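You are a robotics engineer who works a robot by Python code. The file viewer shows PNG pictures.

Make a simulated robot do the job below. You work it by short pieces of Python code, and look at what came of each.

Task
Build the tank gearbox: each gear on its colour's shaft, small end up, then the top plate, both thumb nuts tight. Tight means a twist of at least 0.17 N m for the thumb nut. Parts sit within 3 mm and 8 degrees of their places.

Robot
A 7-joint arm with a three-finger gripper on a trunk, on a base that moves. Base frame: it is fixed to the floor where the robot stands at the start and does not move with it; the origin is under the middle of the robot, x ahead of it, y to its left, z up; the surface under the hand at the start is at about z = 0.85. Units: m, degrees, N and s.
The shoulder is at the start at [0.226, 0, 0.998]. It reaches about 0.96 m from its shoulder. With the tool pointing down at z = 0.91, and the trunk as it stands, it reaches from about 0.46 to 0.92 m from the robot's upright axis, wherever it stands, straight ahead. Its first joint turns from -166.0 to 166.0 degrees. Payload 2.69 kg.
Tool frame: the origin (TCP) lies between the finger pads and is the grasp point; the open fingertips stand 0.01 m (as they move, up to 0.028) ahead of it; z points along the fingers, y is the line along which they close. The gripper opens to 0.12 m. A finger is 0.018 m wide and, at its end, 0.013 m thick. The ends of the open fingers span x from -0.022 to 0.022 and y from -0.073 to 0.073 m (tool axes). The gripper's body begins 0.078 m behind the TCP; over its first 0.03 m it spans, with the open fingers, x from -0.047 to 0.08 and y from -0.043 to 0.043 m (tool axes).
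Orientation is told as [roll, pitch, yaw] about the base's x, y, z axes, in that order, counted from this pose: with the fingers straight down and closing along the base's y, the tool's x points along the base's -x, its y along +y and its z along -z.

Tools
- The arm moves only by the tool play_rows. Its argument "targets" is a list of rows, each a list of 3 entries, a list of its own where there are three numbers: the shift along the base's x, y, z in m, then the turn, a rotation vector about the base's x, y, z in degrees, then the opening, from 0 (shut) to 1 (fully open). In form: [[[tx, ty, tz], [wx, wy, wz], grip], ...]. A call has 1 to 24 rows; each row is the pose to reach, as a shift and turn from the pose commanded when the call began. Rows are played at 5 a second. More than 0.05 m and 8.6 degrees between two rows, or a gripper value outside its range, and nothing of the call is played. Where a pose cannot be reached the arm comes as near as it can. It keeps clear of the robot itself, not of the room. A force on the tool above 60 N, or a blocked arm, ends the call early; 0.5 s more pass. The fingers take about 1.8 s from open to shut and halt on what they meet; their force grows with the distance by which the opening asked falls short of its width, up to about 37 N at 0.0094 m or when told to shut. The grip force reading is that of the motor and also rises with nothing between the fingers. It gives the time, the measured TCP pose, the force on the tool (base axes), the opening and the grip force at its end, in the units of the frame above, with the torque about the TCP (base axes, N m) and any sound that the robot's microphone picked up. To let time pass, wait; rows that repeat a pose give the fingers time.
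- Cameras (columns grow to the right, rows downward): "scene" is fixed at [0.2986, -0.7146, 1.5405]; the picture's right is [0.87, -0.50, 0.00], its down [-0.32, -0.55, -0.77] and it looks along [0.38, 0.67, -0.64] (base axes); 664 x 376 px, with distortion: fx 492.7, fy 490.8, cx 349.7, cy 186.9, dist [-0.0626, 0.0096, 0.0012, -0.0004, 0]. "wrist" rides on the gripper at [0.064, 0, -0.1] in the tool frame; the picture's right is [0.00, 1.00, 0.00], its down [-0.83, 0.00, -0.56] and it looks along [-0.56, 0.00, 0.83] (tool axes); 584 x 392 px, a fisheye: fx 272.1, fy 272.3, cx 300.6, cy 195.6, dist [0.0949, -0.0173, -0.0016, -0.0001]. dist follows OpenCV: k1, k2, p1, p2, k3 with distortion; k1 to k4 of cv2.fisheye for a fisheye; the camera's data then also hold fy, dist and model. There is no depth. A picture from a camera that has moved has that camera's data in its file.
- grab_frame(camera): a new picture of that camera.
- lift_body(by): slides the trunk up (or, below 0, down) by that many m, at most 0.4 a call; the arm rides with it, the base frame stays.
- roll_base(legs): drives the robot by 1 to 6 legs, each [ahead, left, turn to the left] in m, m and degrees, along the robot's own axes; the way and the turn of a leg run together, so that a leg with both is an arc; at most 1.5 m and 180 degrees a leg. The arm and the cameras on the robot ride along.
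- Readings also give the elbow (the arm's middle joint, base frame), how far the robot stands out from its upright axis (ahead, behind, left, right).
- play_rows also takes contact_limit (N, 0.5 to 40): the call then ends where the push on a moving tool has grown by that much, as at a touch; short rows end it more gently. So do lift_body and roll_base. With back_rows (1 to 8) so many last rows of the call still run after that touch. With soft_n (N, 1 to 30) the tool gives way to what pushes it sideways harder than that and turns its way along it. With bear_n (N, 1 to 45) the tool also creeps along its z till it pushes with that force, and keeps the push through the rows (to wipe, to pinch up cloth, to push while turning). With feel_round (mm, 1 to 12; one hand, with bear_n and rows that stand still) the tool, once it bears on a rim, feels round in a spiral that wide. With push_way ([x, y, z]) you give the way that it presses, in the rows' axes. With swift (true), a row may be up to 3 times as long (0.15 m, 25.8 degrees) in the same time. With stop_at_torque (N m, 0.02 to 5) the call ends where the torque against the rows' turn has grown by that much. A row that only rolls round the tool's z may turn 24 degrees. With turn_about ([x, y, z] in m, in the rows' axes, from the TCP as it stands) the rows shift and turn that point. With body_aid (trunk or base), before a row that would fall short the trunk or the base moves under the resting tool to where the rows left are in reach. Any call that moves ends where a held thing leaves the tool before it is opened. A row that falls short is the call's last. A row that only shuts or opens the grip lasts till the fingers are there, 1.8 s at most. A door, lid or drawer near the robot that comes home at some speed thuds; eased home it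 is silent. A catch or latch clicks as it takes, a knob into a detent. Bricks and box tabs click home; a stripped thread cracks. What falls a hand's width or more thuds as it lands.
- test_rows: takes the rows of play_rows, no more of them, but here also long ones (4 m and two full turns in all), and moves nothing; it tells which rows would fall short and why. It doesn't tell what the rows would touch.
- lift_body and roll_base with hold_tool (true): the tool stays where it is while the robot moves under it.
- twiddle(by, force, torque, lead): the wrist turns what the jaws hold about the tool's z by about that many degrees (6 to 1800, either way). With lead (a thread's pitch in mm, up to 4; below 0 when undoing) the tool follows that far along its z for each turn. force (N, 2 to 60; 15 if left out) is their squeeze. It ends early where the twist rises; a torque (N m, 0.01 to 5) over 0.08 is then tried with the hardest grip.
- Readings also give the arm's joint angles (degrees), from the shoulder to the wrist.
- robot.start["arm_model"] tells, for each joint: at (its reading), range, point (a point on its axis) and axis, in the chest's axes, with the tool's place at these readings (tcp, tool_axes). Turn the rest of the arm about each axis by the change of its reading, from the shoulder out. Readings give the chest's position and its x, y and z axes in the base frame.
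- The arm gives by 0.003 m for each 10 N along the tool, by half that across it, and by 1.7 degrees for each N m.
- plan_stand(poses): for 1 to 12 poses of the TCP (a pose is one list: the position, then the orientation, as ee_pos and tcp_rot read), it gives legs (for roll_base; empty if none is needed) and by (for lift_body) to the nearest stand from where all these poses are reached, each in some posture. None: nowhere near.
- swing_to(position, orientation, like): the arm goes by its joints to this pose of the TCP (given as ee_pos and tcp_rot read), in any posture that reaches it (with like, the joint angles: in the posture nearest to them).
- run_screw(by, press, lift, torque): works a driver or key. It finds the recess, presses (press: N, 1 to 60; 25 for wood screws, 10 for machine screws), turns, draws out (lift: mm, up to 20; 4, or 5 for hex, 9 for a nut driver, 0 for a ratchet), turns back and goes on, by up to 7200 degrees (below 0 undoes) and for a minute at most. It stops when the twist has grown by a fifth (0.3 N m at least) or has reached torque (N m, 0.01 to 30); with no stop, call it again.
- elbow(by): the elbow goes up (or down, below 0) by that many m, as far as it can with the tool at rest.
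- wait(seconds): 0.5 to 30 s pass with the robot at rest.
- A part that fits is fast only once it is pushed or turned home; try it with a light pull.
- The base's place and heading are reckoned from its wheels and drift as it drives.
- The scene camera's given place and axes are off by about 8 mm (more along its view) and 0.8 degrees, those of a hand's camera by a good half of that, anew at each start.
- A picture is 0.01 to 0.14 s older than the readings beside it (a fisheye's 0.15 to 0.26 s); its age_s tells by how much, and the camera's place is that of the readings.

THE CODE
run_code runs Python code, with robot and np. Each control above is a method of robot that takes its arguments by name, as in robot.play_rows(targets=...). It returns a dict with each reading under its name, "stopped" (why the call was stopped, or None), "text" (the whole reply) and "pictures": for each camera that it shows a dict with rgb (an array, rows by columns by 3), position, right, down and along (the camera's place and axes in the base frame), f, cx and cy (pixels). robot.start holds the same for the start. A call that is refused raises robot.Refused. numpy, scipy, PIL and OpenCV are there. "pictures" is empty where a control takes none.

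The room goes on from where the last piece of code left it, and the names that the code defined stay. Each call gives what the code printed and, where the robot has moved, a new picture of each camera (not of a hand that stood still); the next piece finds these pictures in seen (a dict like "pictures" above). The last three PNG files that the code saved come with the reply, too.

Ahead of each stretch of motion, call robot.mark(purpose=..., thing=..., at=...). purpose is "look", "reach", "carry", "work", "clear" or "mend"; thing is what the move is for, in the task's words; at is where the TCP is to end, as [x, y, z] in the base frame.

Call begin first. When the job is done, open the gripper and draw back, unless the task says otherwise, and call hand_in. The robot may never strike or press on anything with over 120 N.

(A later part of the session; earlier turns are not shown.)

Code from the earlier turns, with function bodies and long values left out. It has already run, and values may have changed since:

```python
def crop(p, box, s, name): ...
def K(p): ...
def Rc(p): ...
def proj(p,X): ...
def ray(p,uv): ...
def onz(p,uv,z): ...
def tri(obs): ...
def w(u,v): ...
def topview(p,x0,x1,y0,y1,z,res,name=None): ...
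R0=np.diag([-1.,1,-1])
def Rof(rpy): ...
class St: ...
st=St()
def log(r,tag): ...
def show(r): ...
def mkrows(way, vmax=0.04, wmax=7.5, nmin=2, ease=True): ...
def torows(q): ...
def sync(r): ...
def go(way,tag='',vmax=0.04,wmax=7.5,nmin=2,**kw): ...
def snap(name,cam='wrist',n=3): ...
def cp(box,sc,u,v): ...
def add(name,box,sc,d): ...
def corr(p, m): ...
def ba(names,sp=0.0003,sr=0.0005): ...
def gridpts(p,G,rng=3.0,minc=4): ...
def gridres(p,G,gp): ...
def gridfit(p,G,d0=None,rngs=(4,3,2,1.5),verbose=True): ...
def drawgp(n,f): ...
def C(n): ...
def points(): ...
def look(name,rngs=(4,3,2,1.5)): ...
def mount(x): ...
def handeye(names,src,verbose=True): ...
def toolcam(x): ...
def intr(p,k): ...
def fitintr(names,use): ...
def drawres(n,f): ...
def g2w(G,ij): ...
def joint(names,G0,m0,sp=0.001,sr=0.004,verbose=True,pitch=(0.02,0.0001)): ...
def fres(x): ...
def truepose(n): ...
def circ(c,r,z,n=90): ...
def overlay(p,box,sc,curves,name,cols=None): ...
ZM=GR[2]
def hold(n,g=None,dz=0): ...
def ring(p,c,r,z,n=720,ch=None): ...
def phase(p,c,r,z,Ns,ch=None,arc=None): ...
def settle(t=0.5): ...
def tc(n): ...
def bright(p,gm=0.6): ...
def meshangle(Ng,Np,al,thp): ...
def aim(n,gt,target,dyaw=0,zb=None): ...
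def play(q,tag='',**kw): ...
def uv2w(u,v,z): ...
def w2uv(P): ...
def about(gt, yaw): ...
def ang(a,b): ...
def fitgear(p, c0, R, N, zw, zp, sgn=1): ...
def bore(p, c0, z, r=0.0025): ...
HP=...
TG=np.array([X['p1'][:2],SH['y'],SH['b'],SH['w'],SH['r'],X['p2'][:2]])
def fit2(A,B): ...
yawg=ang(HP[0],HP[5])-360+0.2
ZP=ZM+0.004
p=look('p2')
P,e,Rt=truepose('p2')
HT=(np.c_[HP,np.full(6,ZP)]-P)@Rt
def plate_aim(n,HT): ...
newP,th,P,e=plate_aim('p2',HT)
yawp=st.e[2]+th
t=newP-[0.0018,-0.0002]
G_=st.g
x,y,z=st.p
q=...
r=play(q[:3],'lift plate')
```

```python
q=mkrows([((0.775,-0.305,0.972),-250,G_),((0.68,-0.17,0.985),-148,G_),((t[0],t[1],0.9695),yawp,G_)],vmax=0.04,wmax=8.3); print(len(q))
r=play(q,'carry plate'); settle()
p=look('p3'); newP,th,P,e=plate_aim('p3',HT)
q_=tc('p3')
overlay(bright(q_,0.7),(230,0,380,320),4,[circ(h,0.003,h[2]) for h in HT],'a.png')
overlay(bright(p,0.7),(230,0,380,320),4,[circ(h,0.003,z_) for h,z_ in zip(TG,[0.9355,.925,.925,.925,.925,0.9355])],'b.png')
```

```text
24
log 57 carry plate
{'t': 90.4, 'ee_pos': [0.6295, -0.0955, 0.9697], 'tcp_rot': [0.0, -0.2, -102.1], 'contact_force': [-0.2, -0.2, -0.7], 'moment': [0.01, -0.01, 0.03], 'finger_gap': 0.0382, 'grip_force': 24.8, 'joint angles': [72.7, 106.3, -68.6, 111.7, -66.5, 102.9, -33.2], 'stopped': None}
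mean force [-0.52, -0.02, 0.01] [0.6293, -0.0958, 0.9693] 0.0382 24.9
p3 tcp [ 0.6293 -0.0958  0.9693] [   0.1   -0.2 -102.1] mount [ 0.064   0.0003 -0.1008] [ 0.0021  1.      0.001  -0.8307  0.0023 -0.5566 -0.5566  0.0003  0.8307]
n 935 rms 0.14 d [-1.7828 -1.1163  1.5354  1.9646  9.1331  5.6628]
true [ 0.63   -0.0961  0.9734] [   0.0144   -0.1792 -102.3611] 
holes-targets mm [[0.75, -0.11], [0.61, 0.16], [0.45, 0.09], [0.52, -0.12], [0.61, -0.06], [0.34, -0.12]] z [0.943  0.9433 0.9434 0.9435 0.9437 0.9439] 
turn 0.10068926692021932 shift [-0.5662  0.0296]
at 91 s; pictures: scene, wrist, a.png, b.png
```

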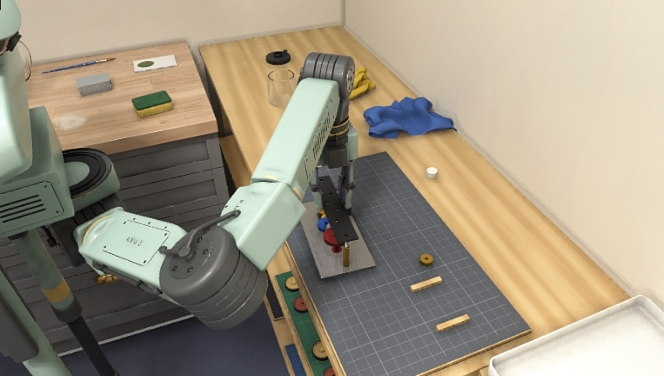

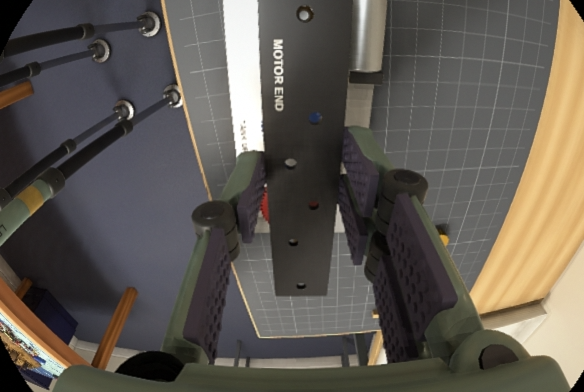

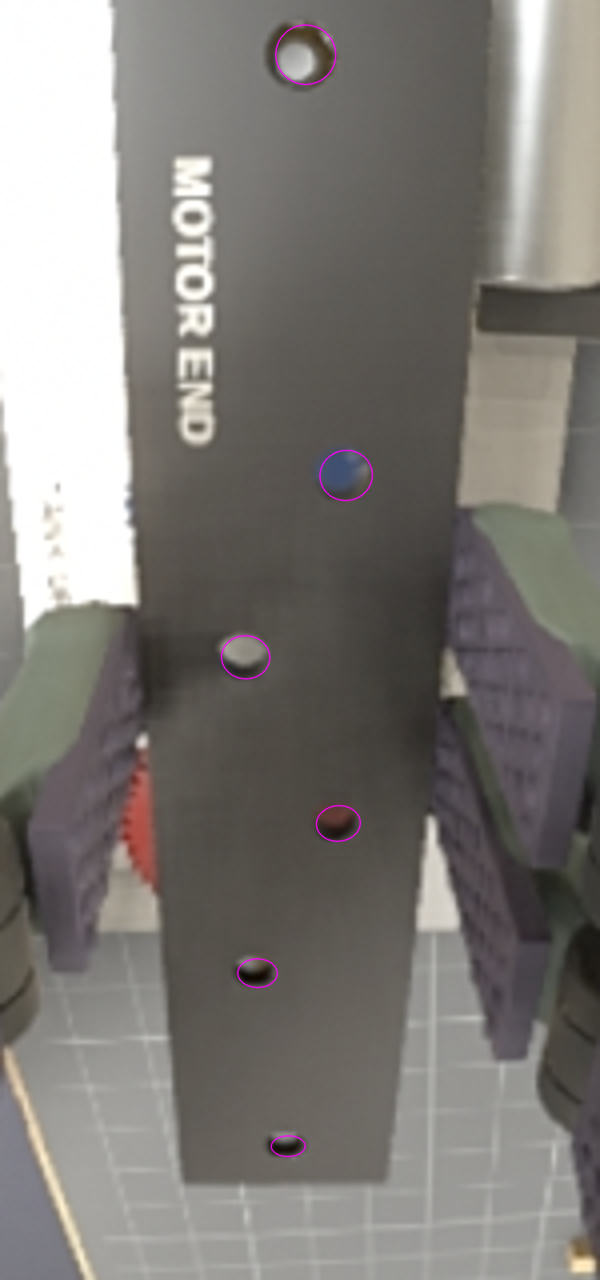

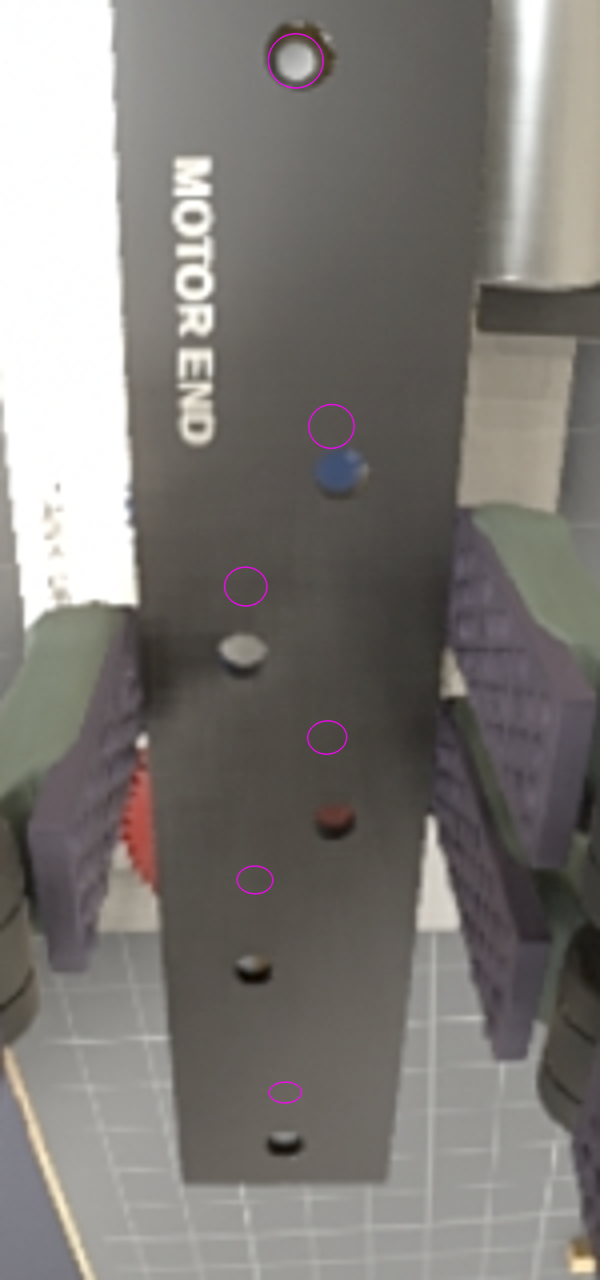

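```python
x,y,z=st.p[0]-0.0002,st.p[1]-0.0001,st.p[2]
r=go([((x,y,z-0.003),yawp+0.05,G_,0.25,0.05),((x,y,z-0.027),yawp+0.05,G_,0.25,0.05)],'seat plate',vmax=0.0025,contact_limit=6); settle()
p=look('p4'); newP,th,P,e=plate_aim('p4',HT)
overlay(bright(tc('p4'),0.7),(230,0,380,320),4,[circ(h,0.0035,h[2]) for h in HT],'a.png')
crop(snap('s_p4','scene'),(300,170,380,280),10,'b.png')
```

```text
log 59 seat plate
{'t': 93.9, 'ee_pos': [0.6285, -0.0958, 0.9474], 'tcp_rot': [0.2, 0.2, -102.3], 'contact_force': [-0.3, 0.0, 0.8], 'moment': [-0.01, 0.0, -0.02], 'finger_gap': 0.0382, 'grip_force': 24.8, 'joint angles': [73.5, 104.4, -70.4, 113.9, -68.6, 100.9, -32.7], 'stopped': "stopped in row 12: the force on the tool changed by as much as was asked; the commanded pose now lies on the row's line, as far along as the tool got"}
mean force [0.41, -0.19, 0.48] [0.6285, -0.0957, 0.9474] 0.0382 24.5
p4 tcp [ 0.6285 -0.0957  0.9474] [   0.2    0.2 -102.3] mount [ 0.0635 -0.0008 -0.1002] [ 0.0066  1.      0.0007 -0.8318  0.0059 -0.555  -0.555   0.0031  0.8318]
n 954 rms 0.152 d [-0.6574 -1.2988  1.1555  0.4792  9.2616  7.7939]
true [ 0.6295 -0.0962  0.951 ] [   0.2053    0.2479 -102.4002] 
holes-targets mm [[0.45, 0.04], [0.27, 0.32], [0.1, 0.26], [0.15, 0.04], [0.22, 0.11], [-0.08, 0.06]] z [0.9212 0.9211 0.921  0.921  0.9209 0.9209] 
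turn 0.1402549196576252 shift [-0.2102 -0.1333]
at 94 s; pictures: scene, wrist, a.png, b.png
```

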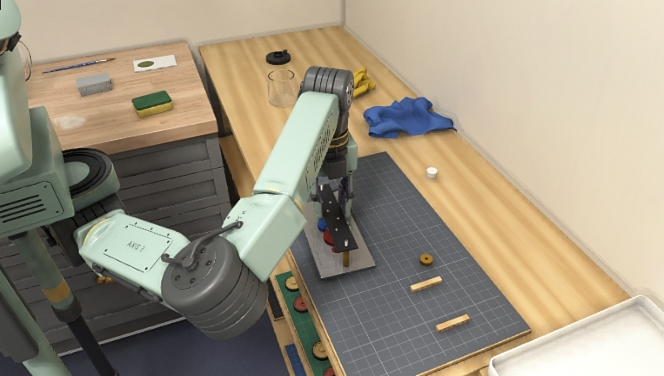

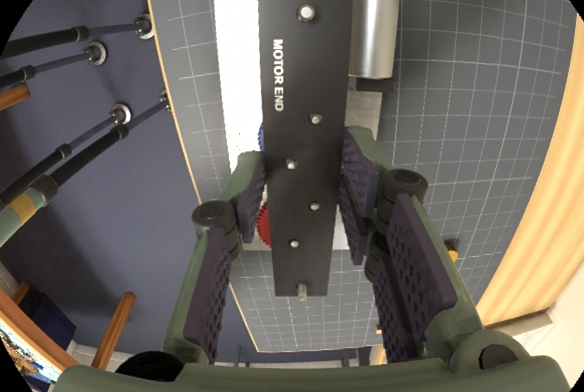

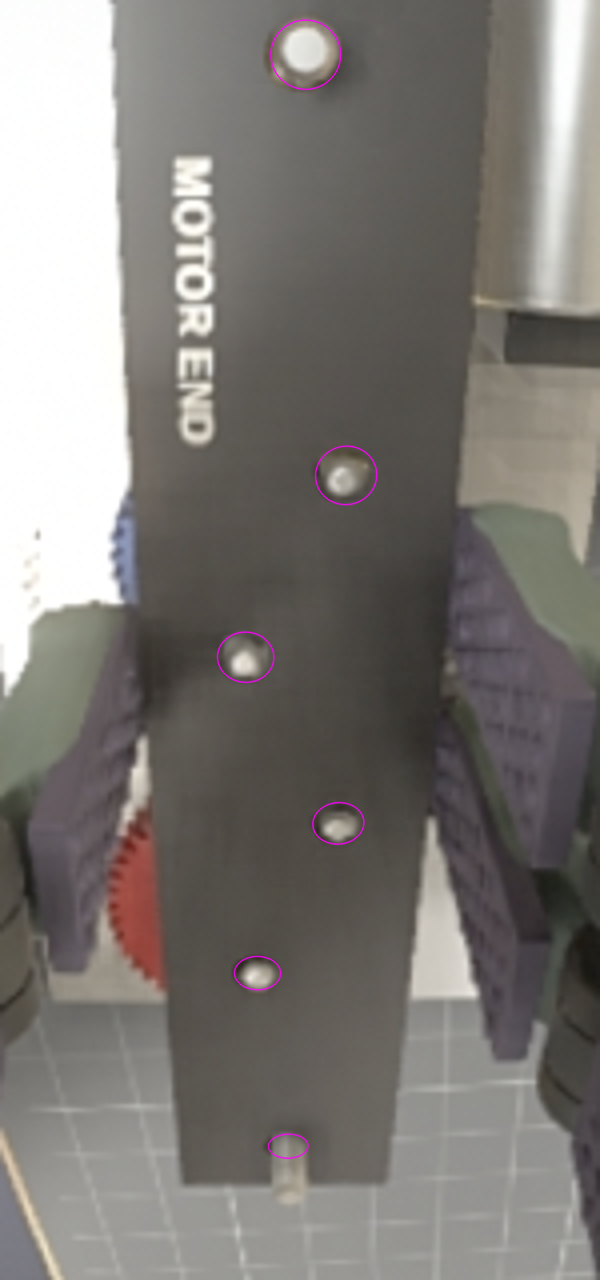

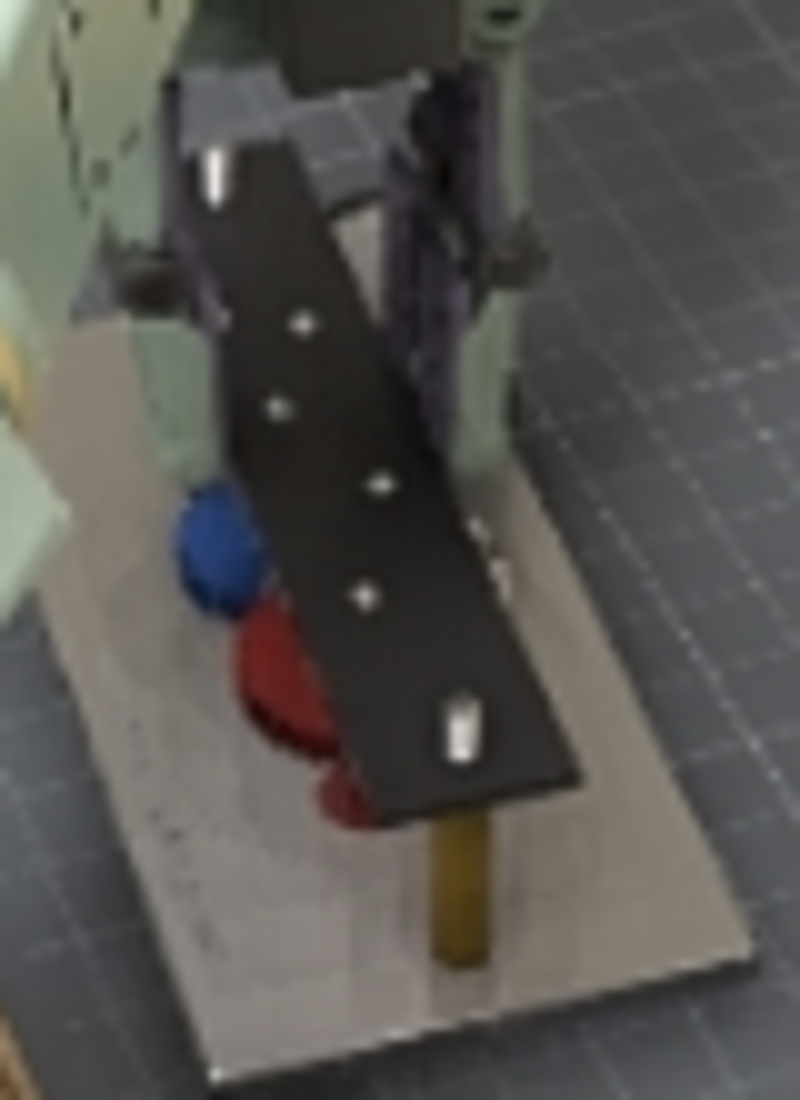

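```python
print('shoulder',tri([(C('w3'),cp((180,0),5,540,879)),(C('r4'),cp((235,0),5,341,1019)),(C('r3'),cp((245,90),7,465,1122))]))
nb=np.array([0.7462,-0.2509,0.8746]); ob=[]
for n in ['y0','y2','r2','r3','w2']:
    b=bore(C(n),nb,nb[2],0.003); ob.append((C(n),proj(C(n),b)[0]))
nb,e_=tri(ob); print('nut B',nb,e_)
na=np.array([0.6294,0.0666,nb[2]]); ob=[]
for n in ['w1','r0','w0']:
    b=bore(C(n),na,na[2],0.003); print(b); ob.append((C(n),proj(C(n),b)[0]))
na,e_=tri(ob); print('nut A',na,e_)
overlay(C('y2'),(485,90,555,155),12,[circ(nb,0.012,nb[2]),circ(nb,0.012,ZM),circ(nb,0.003,nb[2])],'a.png')
robot.mark(purpose="clear",thing="top plate",at=[float(st.p[0]),float(st.p[1]),0.975])
r=play(hold(1,0.40),'release plate')
x,y,z=st.p
r=go([((x+0.002,y-0.003,0.978),-102,0.40)],'lift',vmax=0.02)
p=look('p5')
overlay(bright(p,0.7),(230,0,380,320),4,[circ(h,0.0033,0.9248) for h in TG],'b.png')
```

```text
shoulder (array([ 0.61  , -0.1879,  0.9201]), [array([-0.1,  0. ]), array([0., 0.]), array([ 0.1, -0.1])])
nut B [ 0.7462 -0.2503  0.875 ] [array([-0.,  0.]), array([ 0., -0.]), array([-0., -0.]), array([-0. ,  0.1]), array([ 0., -0.])]
[0.629  0.0664 0.875 ]
[0.6293 0.0665 0.875 ]
[0.6291 0.0665 0.875 ]
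nut A [0.6291 0.0664 0.8748] [array([0.1, 0. ]), array([0. , 0.1]), array([-0. , -0.1])]
log 61 release plate
{'t': 94.9, 'ee_pos': [0.6285, -0.0957, 0.9474], 'tcp_rot': [0.2, 0.2, -102.3], 'contact_force': [-0.1, 0.1, -0.3], 'moment': [0.02, 0.0, 0.02], 'finger_gap': 0.0476, 'grip_force': 0.0, 'joint angles': [73.4, 104.4, -70.4, 113.9, -68.6, 101.0, -32.6], 'stopped': None}
log 62 lift
{'t': 96.1, 'ee_pos': [0.6286, -0.098, 0.979], 'tcp_rot': [0.2, 0.3, -102.3], 'contact_force': [-0.4, 0.1, 0.1], 'moment': [-0.02, 0.02, -0.01], 'finger_gap': 0.0476, 'grip_force': 0.0, 'joint angles': [73.1, 106.6, -67.7, 110.7, -65.9, 103.5, -33.8], 'stopped': None}
p5 tcp [ 0.6286 -0.098   0.979 ] [   0.2    0.3 -102.3] mount [ 0.063   0.001  -0.1001] [ 0.0054  1.     -0.0006 -0.8316  0.0042 -0.5554 -0.5553  0.0035  0.8316]
n 974 rms 0.165 d [-0.8984 -3.1746  2.636  -0.9632  8.6357  5.7503]
at 96 s; pictures: scene, wrist, a.png, b.png
```

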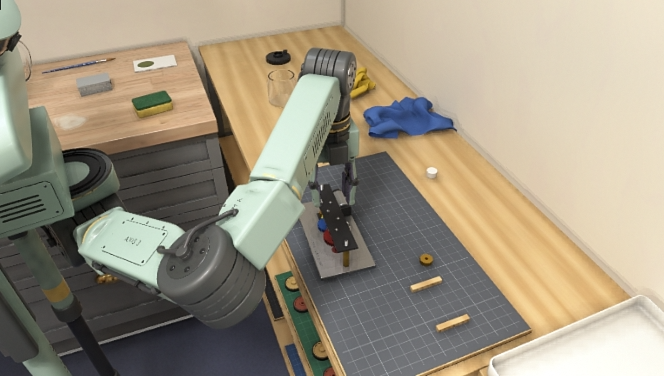

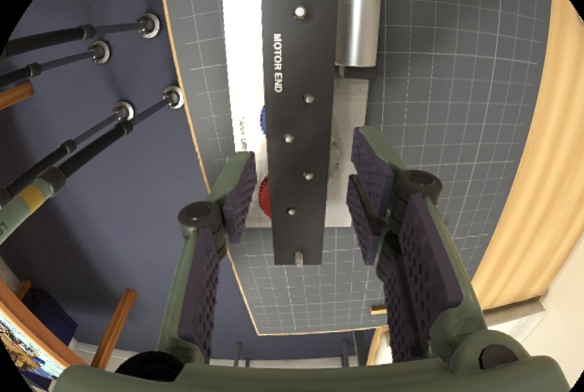

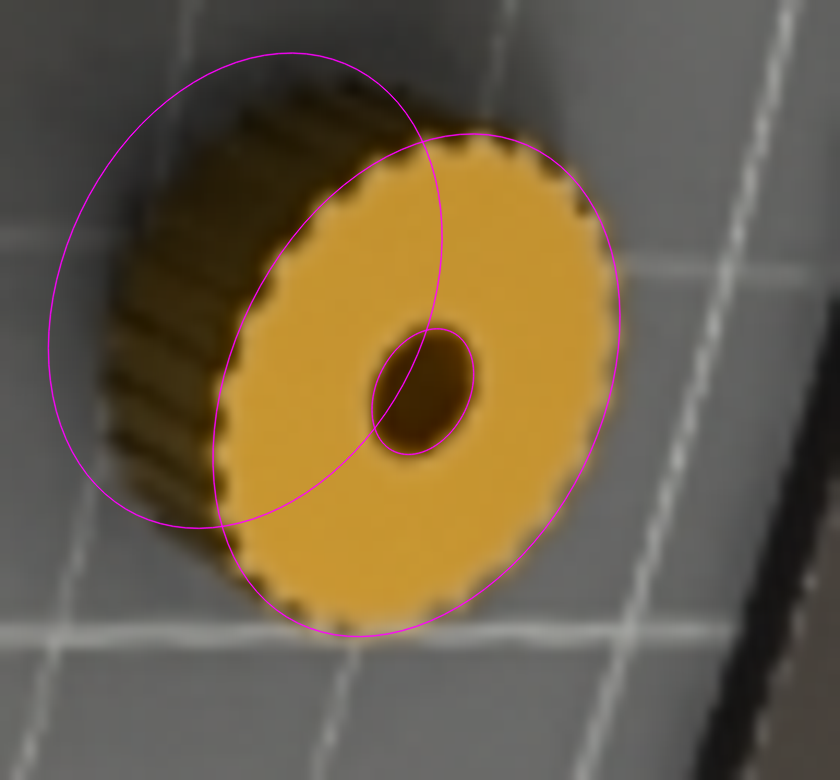

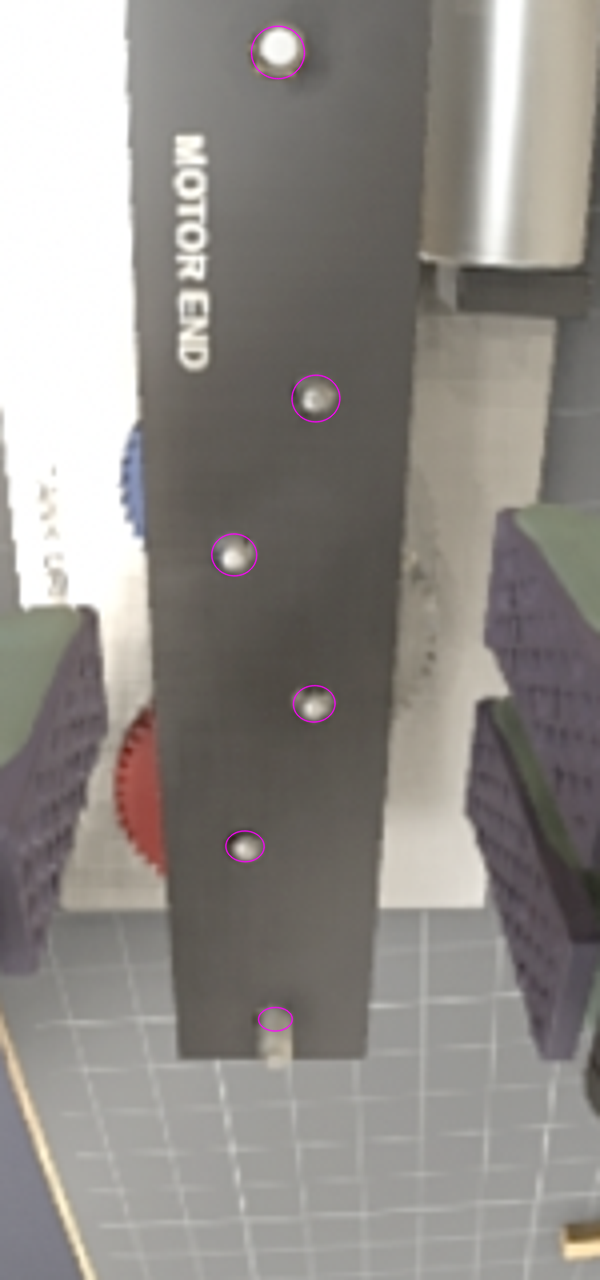

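```python
yawg=-60
robot.mark(purpose="reach",thing="thumb nut",at=[0.744,-0.2495,0.892])
r=go([((0.69,-0.175,0.975),-80,0.34),((0.737,-0.24,0.94),yawg,0.29),((0.7438,-0.2495,0.912),yawg,0.29)],'over nut B',vmax=0.03); settle()
p=look('n0'); P,e,Rt=truepose('n0'); print(P,e,(P-st.p)*1000)
nb=bore(p,nb,nb[2],0.003); print(nb)
overlay(p,(245,100,365,200),9,[circ(nb,0.012,nb[2]),circ(nb,0.012,nb[2]-0.009),circ(nb,0.003,nb[2])],'a.png')
```

```text
log 63 over nut B
{'t': 98.4, 'ee_pos': [0.7453, -0.25, 0.911], 'tcp_rot': [0.2, 0.1, -59.9], 'contact_force': [-0.7, -0.2, 1.1], 'moment': [0.05, 0.0, 0.0], 'finger_gap': 0.0355, 'grip_force': 0.1, 'joint angles': [67.1, 101.4, -80.9, 80.7, -79.9, 100.5, -104.7], 'stopped': None}
mean force [0.36, -0.32, -0.02] [0.7452, -0.25, 0.9112] 0.0355 0.2
n0 tcp [ 0.7452 -0.25    0.9112] [  0.3  -0.1 -60.1] mount [ 0.0642 -0.0003 -0.1011] [ 0.0069  1.      0.0022 -0.8322  0.007  -0.5544 -0.5544  0.002   0.8322]
n 995 rms 0.173 d [-2.0906 -0.6647  2.6575  1.4159  8.3621  6.5031]
[ 0.7456 -0.2507  0.9148] [  0.1365   0.0425 -60.1487] [ 1.7923 -1.1614  2.7689]
[ 0.7462 -0.2503  0.875 ]
at 99 s; pictures: scene, wrist, a.png
```

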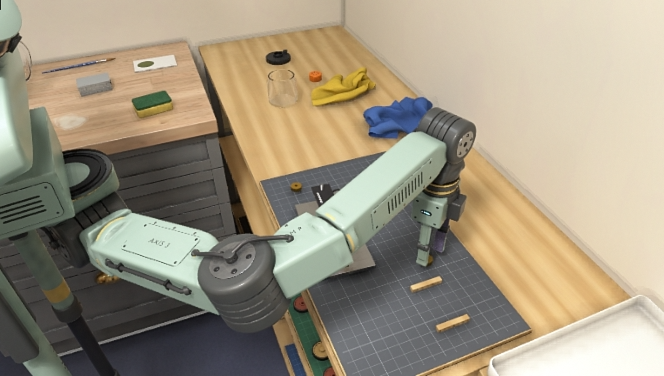

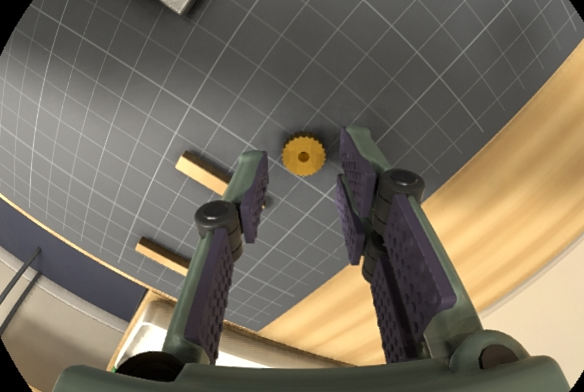

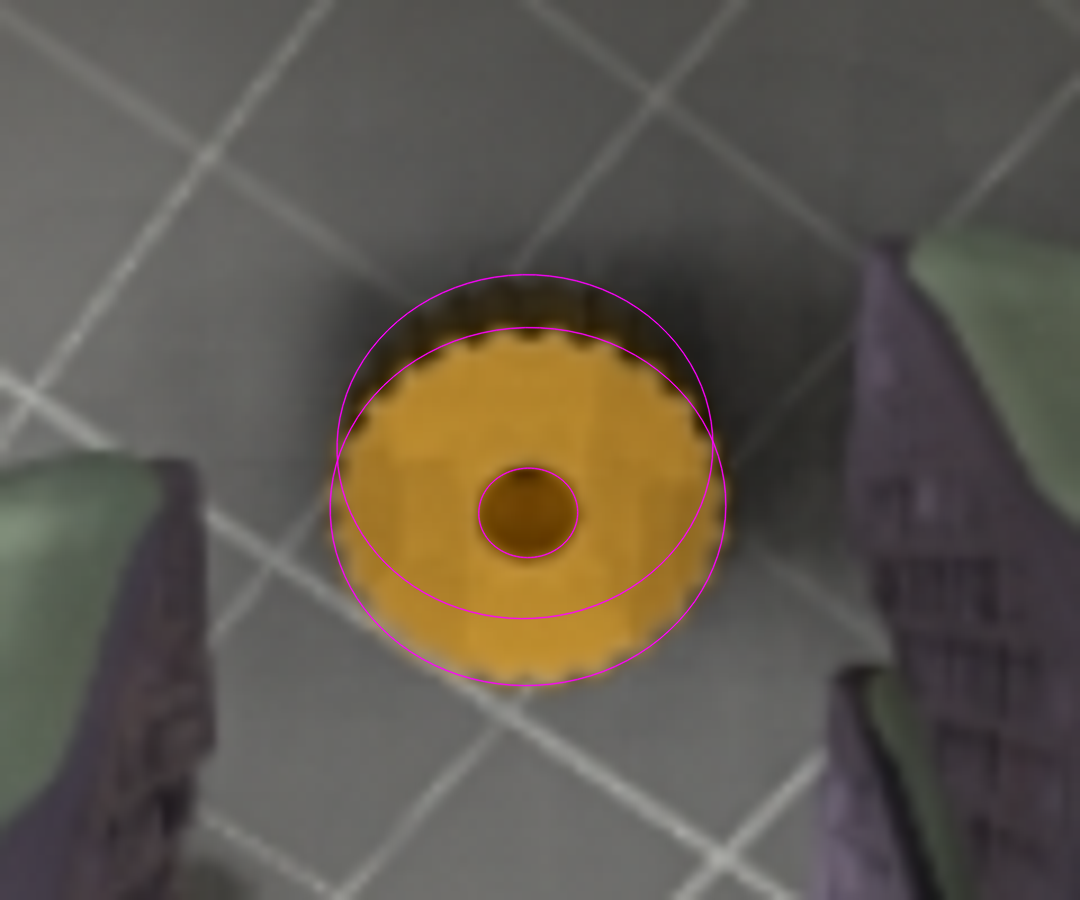

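```python
t=st.p+np.r_[(nb[:2]-P[:2]-0.0007*Rt[:2,1]),0.8955-P[2]]
r=go([((t[0],t[1],t[2]+0.010),yawg,0.28),(t,yawg,0.26)],'down nut B',vmax=0.006,contact_limit=4)
assert not r['stopped']
r=play(hold(3,0.135),'grip nut B')
p=look('n1'); P,e,Rt=truepose('n1'); print(P,e,(P-st.p)*1000); e_pick=e.copy()
gw=bore(p,nb,nb[2],0.003); gt=Rt.T@(gw-P); zb=P[2]-ZM; print(gt,zb)
overlay(p,(245,120,365,220),9,[circ(gw,0.012,nb[2]),circ(gw,0.003,nb[2])],'b.png')
assert 0.018<r['finger_gap']<0.025 and r['grip_force']>8
ST2=np.array([0.6100,-0.1876]); ST1=np.array([0.6452,-0.0266])
G_=st.g; yawp=-5
robot.mark(purpose="carry",thing="thumb nut",at=[0.6085,-0.1876,0.966])
Rn=Rof([0,0,yawp-0.2]).as_matrix()@R0; t=ST2-(Rn@np.r_[gt[:2],0])[:2]-[0.0012,0.0]
q=mkrows([((0.738,-0.247,0.935),-55,G_),((0.67,-0.215,0.98),-28,G_),((t[0],t[1],0.9725),yawp,G_)],vmax=0.025)
print(robot.test_rows(targets=torows(q))['text'])
```

```text
log 65 down nut B
{'t': 100.4, 'ee_pos': [0.7445, -0.2482, 0.8935], 'tcp_rot': [0.2, 0.0, -59.9], 'contact_force': [0.0, -0.4, 0.1], 'moment': [-0.02, -0.01, -0.06], 'finger_gap': 0.0324, 'grip_force': 0.0, 'joint angles': [67.5, 100.2, -81.9, 81.9, -80.9, 99.2, -104.2], 'stopped': None}
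log 66 grip nut B
{'t': 101.5, 'ee_pos': [0.7445, -0.2482, 0.8934], 'tcp_rot': [0.2, 0.0, -59.9], 'contact_force': [-0.4, -1.3, 0.3], 'moment': [0.01, -0.04, -0.01], 'finger_gap': 0.0232, 'grip_force': 21.9, 'joint angles': [67.5, 100.2, -81.9, 81.9, -80.9, 99.2, -104.2], 'stopped': None}
n1 tcp [ 0.7445 -0.2482  0.8934] [  0.2   0.  -59.9] mount [ 0.0642 -0.0013 -0.1003] [ 0.0024  1.     -0.     -0.8306  0.002  -0.5568 -0.5568  0.0013  0.8306]
n 916 rms 0.183 d [-1.2582  1.1971  2.5421  1.5274  8.4912  5.0883]
[ 0.7456 -0.2505  0.8975] [  0.1228  -0.0176 -60.138 ] [ 1.7752 -1.0662  4.7402]
[-0.0002  0.0006  0.0225] 0.035622971150303884
every row is in reach
at 102 s; pictures: scene, wrist, b.png
```

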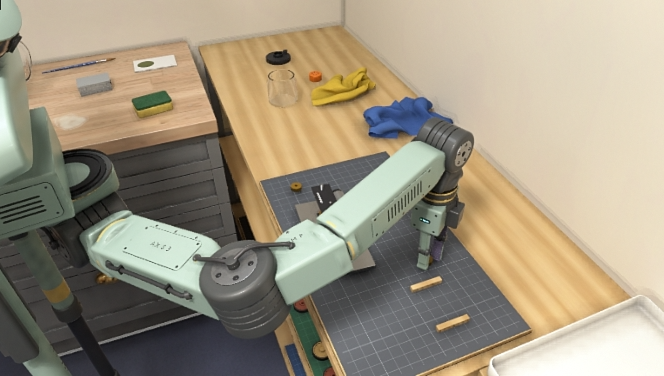

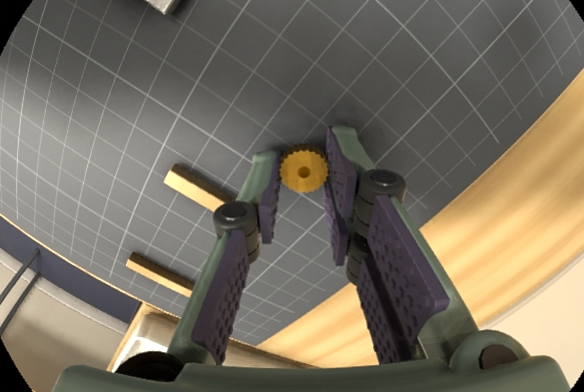

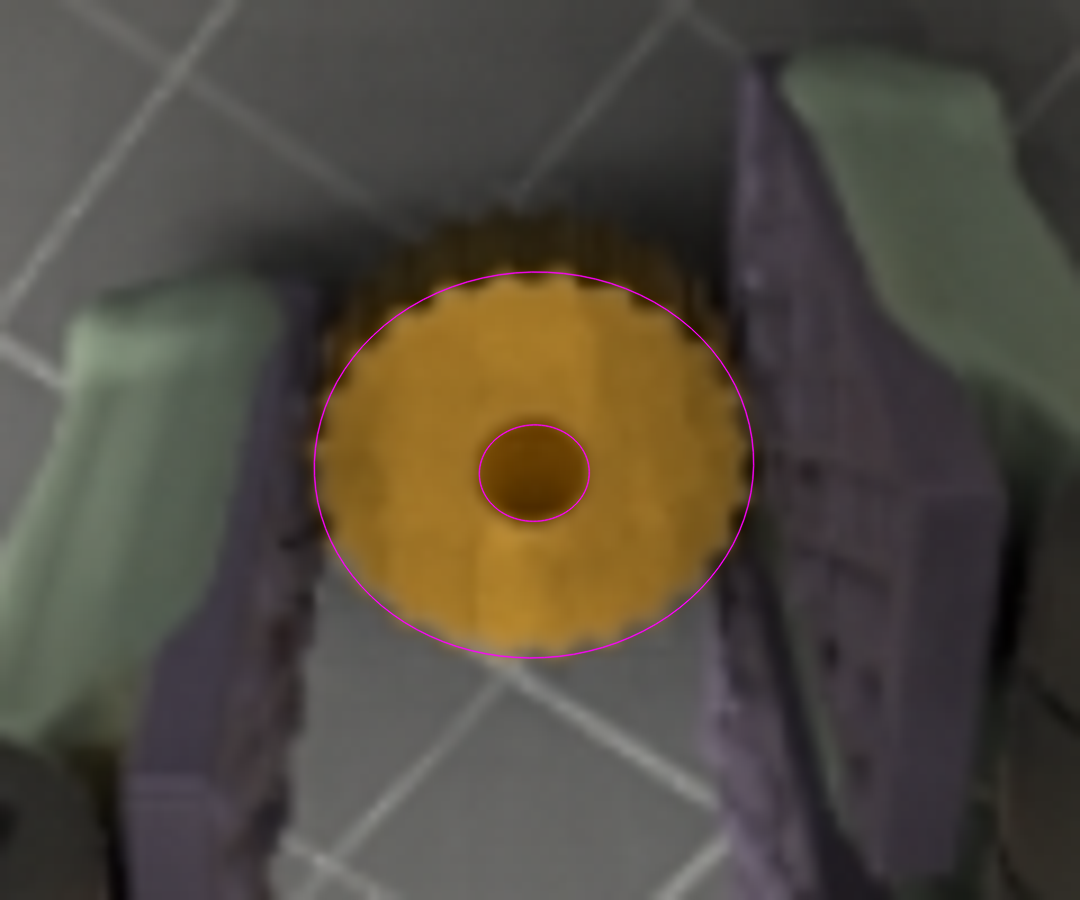

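```python
r=play(q,'carry nut B'); settle(); print(st.last['text'])
p=look('n2'); gt=bore(tc('n2'),gt,gt[2],0.003); print(gt)
d,zz=aim('n2',gt,ST2,0,zb); P,e,Rt=truepose('n2'); gw=P+Rt@gt
overlay(bright(p,0.8),(245,90,365,220),8,[circ(gw,0.012,gw[2]),circ(gw,0.003,gw[2]),circ(ST2,0.003,0.9355),circ(ST2,0.003,0.9248)],'a.png')
```

```text
log 67 carry nut B
{'t': 104.2, 'ee_pos': [0.6095, -0.1892, 0.9723], 'tcp_rot': [0.0, 0.4, -5.0], 'contact_force': [-0.1, 0.1, -0.8], 'moment': [0.01, 0.01, 0.0], 'finger_gap': 0.0232, 'grip_force': 21.7, 'joint angles': [84.1, 106.7, -69.6, 108.7, -66.9, 103.2, -144.7], 'stopped': None}
mean force [-0.04, 0.27, -0.67] [0.6091, -0.1888, 0.9748] 0.0232 21.2
t: 104.7
ee_pos: [0.6091, -0.1888, 0.9748]
tcp_rot: [-0.1, 0.4, -5.1]
contact_force: [0.5, 0.2, 0.0]
mean force: [-0.04, 0.27, -0.67]
moment: [0.01, -0.01, -0.02]
finger_gap: 0.0232
grip_force: 21.2
joint angles: [84.1, 106.8, -69.5, 108.7, -66.8, 103.2, -144.6]
elbow: [0.2947, -0.3359, 1.1144]
trunk travel left (down, up): [-0.576, 0.037]
robot x, y, heading: [0.0002, -0.0007, -0.1]
stands out: [0.66, 0.306, 0.306, 0.409]
chest position: [0.1257, -0.0006, 0.9983]
chest axes: [[1.0, 0.0, 0.0], [0.0, 1.0, 0.0], [0.0, 0.0, 1.0]]
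n2 tcp [ 0.6091 -0.1888  0.9748] [-0.1  0.4 -5.1] mount [ 0.0645  0.001  -0.0985] [ 0.0056  1.     -0.0033 -0.8306  0.0028 -0.5569 -0.5568  0.0059  0.8306]
n 1539 rms 0.178 d [-3.7477  0.1197  1.2567 -1.2989  7.9284  6.0666]
[-0.0001  0.0005  0.0225]
true [ 0.61   -0.1889  0.9777] [ 0.0163  0.22   -5.2185] bottom [ 0.61   -0.1883  0.942 ] off mm [-0.0294  0.7435]
at 105 s; pictures: scene, wrist, a.png
```

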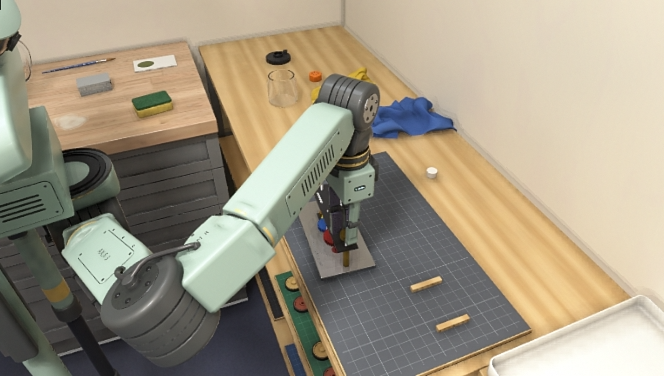

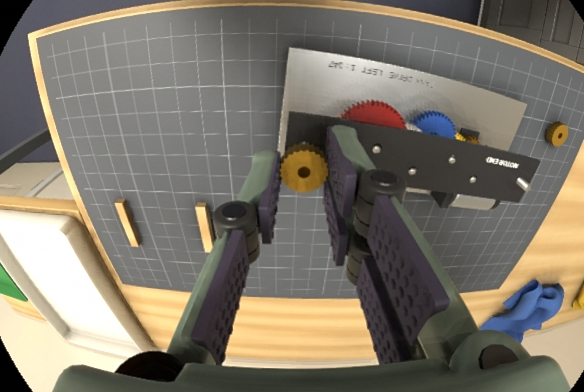

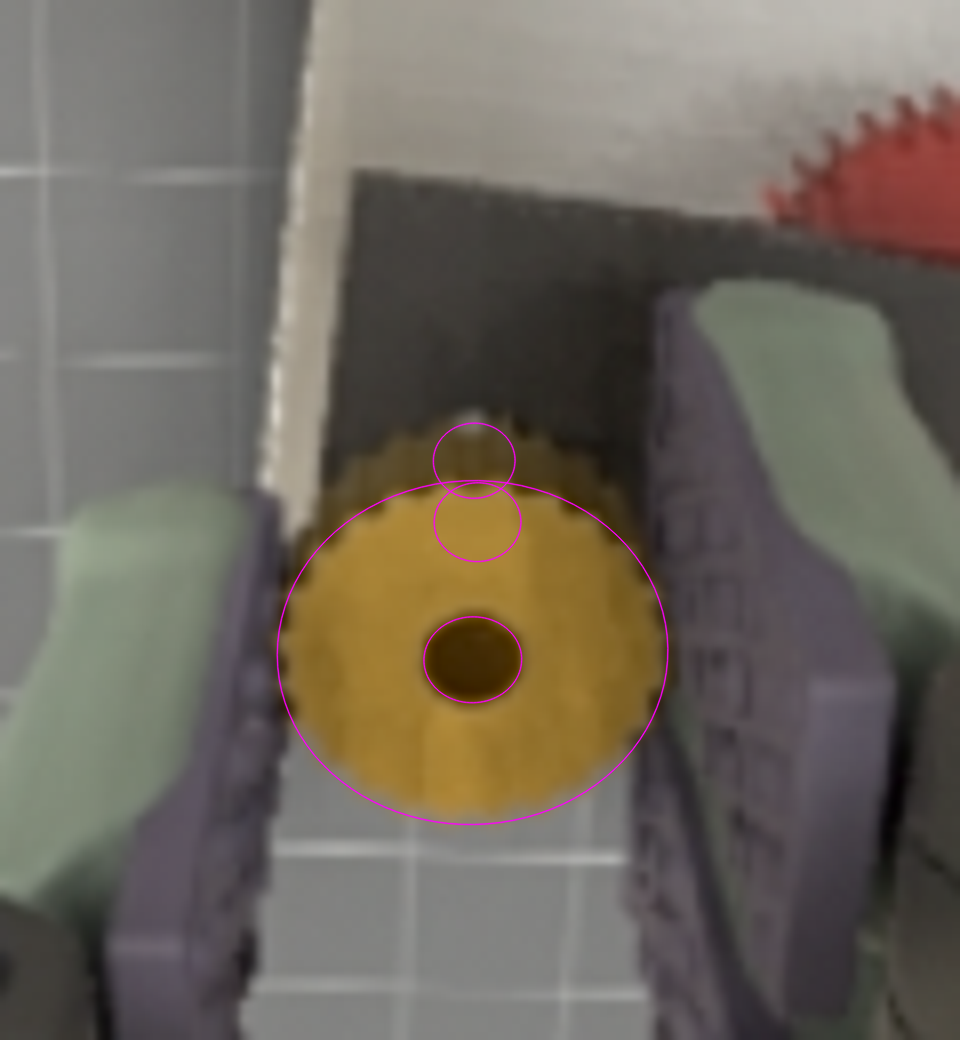

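```python
x,y,z=st.p[0],st.p[1]+0.0006,st.p[2]
r=go([((x,y,z-0.002),yawp,G_,0,-0.15),((x,y,z-0.016),yawp,G_,0,-0.15)],'set nut B',vmax=0.002,contact_limit=4); settle()
p=look('n3'); print(bore(tc('n3'),gt,gt[2],0.003))
d,zz=aim('n3',gt,ST2,0,zb); P,e,Rt=truepose('n3'); gw=P+Rt@gt; print(st.p,st.e)
overlay(bright(p,0.8),(245,90,365,220),8,[circ(gw,0.012,gw[2]),circ(gw,0.003,gw[2])],'a.png')
```

```text
log 69 set nut B
{'t': 107.0, 'ee_pos': [0.6096, -0.1871, 0.9614], 'tcp_rot': [-0.2, -0.2, -5.2], 'contact_force': [0.4, 0.7, 0.6], 'moment': [0.02, -0.01, -0.01], 'finger_gap': 0.0232, 'grip_force': 21.8, 'joint angles': [84.5, 105.8, -70.3, 110.4, -68.2, 102.0, -143.9], 'stopped': "stopped in row 9: the force on the tool changed by as much as was asked; the commanded pose now lies on the row's line, as far along as the tool got"}
mean force [-0.18, 0.11, -0.26] [0.6096, -0.1871, 0.9614] 0.0232 21.2
n3 tcp [ 0.6096 -0.1871  0.9614] [-0.1 -0.2 -5.2] mount [ 0.0639 -0.0007 -0.0986] [ 0.0071  1.      0.001  -0.8312  0.0065 -0.5559 -0.5559  0.0031  0.8313]
n 1509 rms 0.177 d [-2.3495 -0.6147  0.2664 -0.0009  8.5224  7.0211]
[-0.0001  0.0005  0.0225]
true [ 0.6097 -0.1876  0.9647] [-0.1737 -0.2389 -5.2588] bottom [ 0.61   -0.1872  0.9291] off mm [ 0.0054 -0.3715]
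[ 0.6085 -0.1876  0.9614] [ 0.   -0.15 -5.  ]
at 108 s; pictures: scene, wrist, a.png
```

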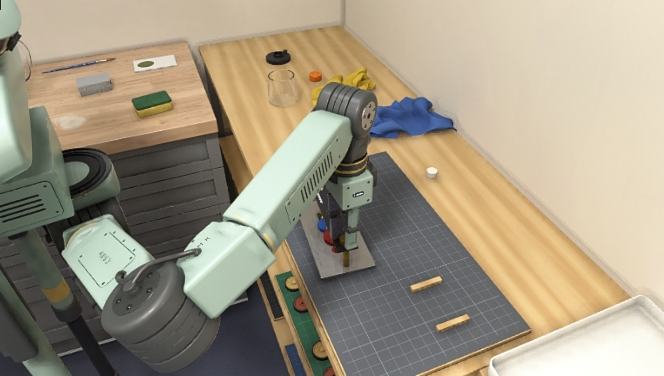

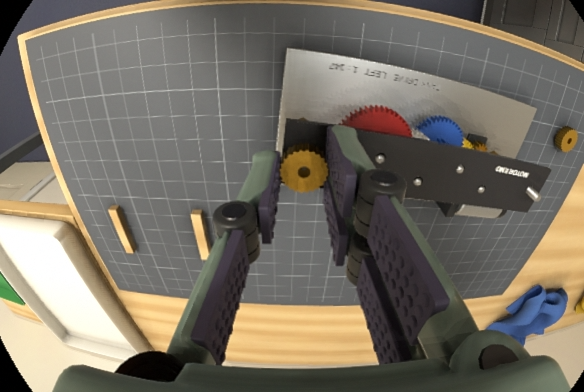

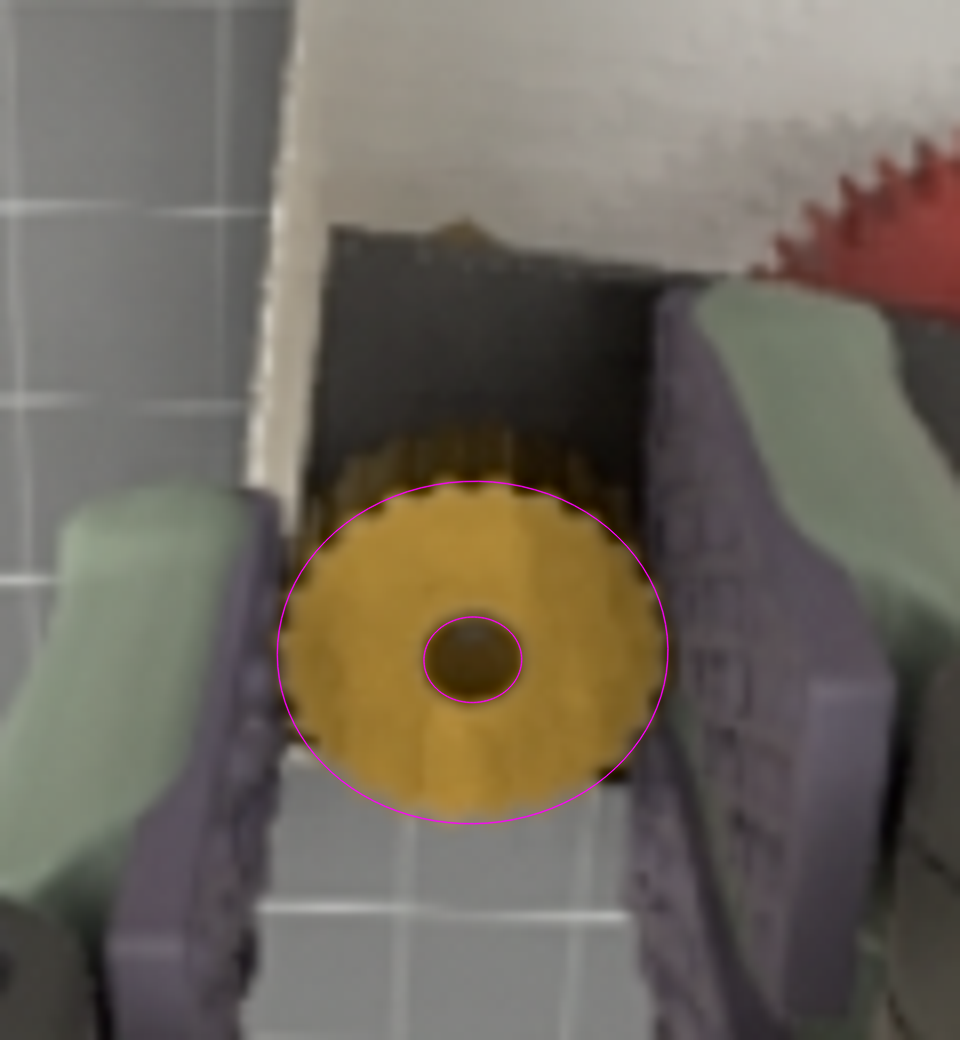

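```python
def roll(angs,dz=None,g=None,tag='roll',**kw):
    zt=Rof(st.e).as_matrix()@R0[:,2]
    rows=[[[0.,0.,0. if dz is None else float(dz[i])],[float(x) for x in a*zt],float(st.g if g is None else g[i])] for i,a in enumerate(angs)]
    r=robot.play_rows(targets=rows,**kw); log(r,tag); print(r['text'])
    if g is not None: st.g=float(g[-1])
    st.e=np.array([st.e[0],st.e[1],st.e[2]-angs[-1]])
    if dz is not None: st.p[2]+=dz[-1]
    if r['stopped']:
        y_=r['tcp_rot'][2]; st.e[2]=y_+360*np.round((st.e[2]+angs[-1]/2-y_)/360)
    if r['stopped'] or kw.get('bear_n'): st.p[2]=r['ee_pos'][2]
    return r
robot.mark(purpose="work",thing="thumb nut",at=[0.6085,-0.1876,0.957])
r=roll([0,8,24,46,69,92,115,138,161,184,207,228,242,250],bear_n=4,stop_at_torque=0.12); settle()
p=look('n4'); print(bore(tc('n4'),gt,gt[2],0.003))
d,zz=aim('n4',gt,ST2,0,zb); P,e,Rt=truepose('n4'); gw=P+Rt@gt; print(st.p,st.e)
overlay(bright(p,0.8),(245,90,365,220),8,[circ(gw,0.012,gw[2]),circ(gw,0.003,gw[2])],'a.png')
```

```text
t: 110.3
ee_pos: [0.6086, -0.1863, 0.9601]
tcp_rot: [-0.2, 0.2, -164.5]
contact_force: [1.5, 0.4, -1.0]
moment: [0.01, 0.0, 0.02]
finger_gap: 0.0232
grip_force: 21.8
joint angles: [87.3, 114.1, -75.5, 110.4, -62.2, 93.9, 11.7]
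elbow: [0.2759, -0.3217, 1.1529]
joints allow a turn about the tool's z of: [0.0, -190.0]
trunk travel left (down, up): [-0.576, 0.037]
robot x, y, heading: [0.0002, -0.0007, -0.1]
stands out: [0.695, 0.306, 0.306, 0.399]
chest position: [0.1257, -0.0006, 0.9981]
chest axes: [[1.0, -0.0001, 0.0], [0.0001, 1.0, 0.0], [0.0, 0.0, 1.0]]
stops so far: 1
stopped in row 11: the arm was blocked (arm near the robot's body); the commanded pose is now the measured one
mean force [0.15, 0.89, -0.13] [0.6086, -0.1863, 0.9601] 0.0232 21.1
n4 tcp [ 0.6086 -0.1863  0.9601] [  -0.2    0.2 -164.6] mount [ 0.0648 -0.0001 -0.0994] [ 0.0039  1.     -0.0004 -0.831   0.003  -0.5563 -0.5563  0.0025  0.831 ]
n 736 rms 0.094 d [-1.4069 -1.1976 -0.1169 -0.6644  8.8278  5.7515]
[0.     0.0015 0.0225]
true [ 0.6102 -0.1869  0.9642] [  -0.22      0.0966 -164.7737] bottom [ 0.6102 -0.1873  0.9286] off mm [-0.2189 -0.3333]
[ 0.6085 -0.1876  0.9601] [   0.     -0.15 -164.5 ]
at 111 s; pictures: scene, wrist, a.png
```

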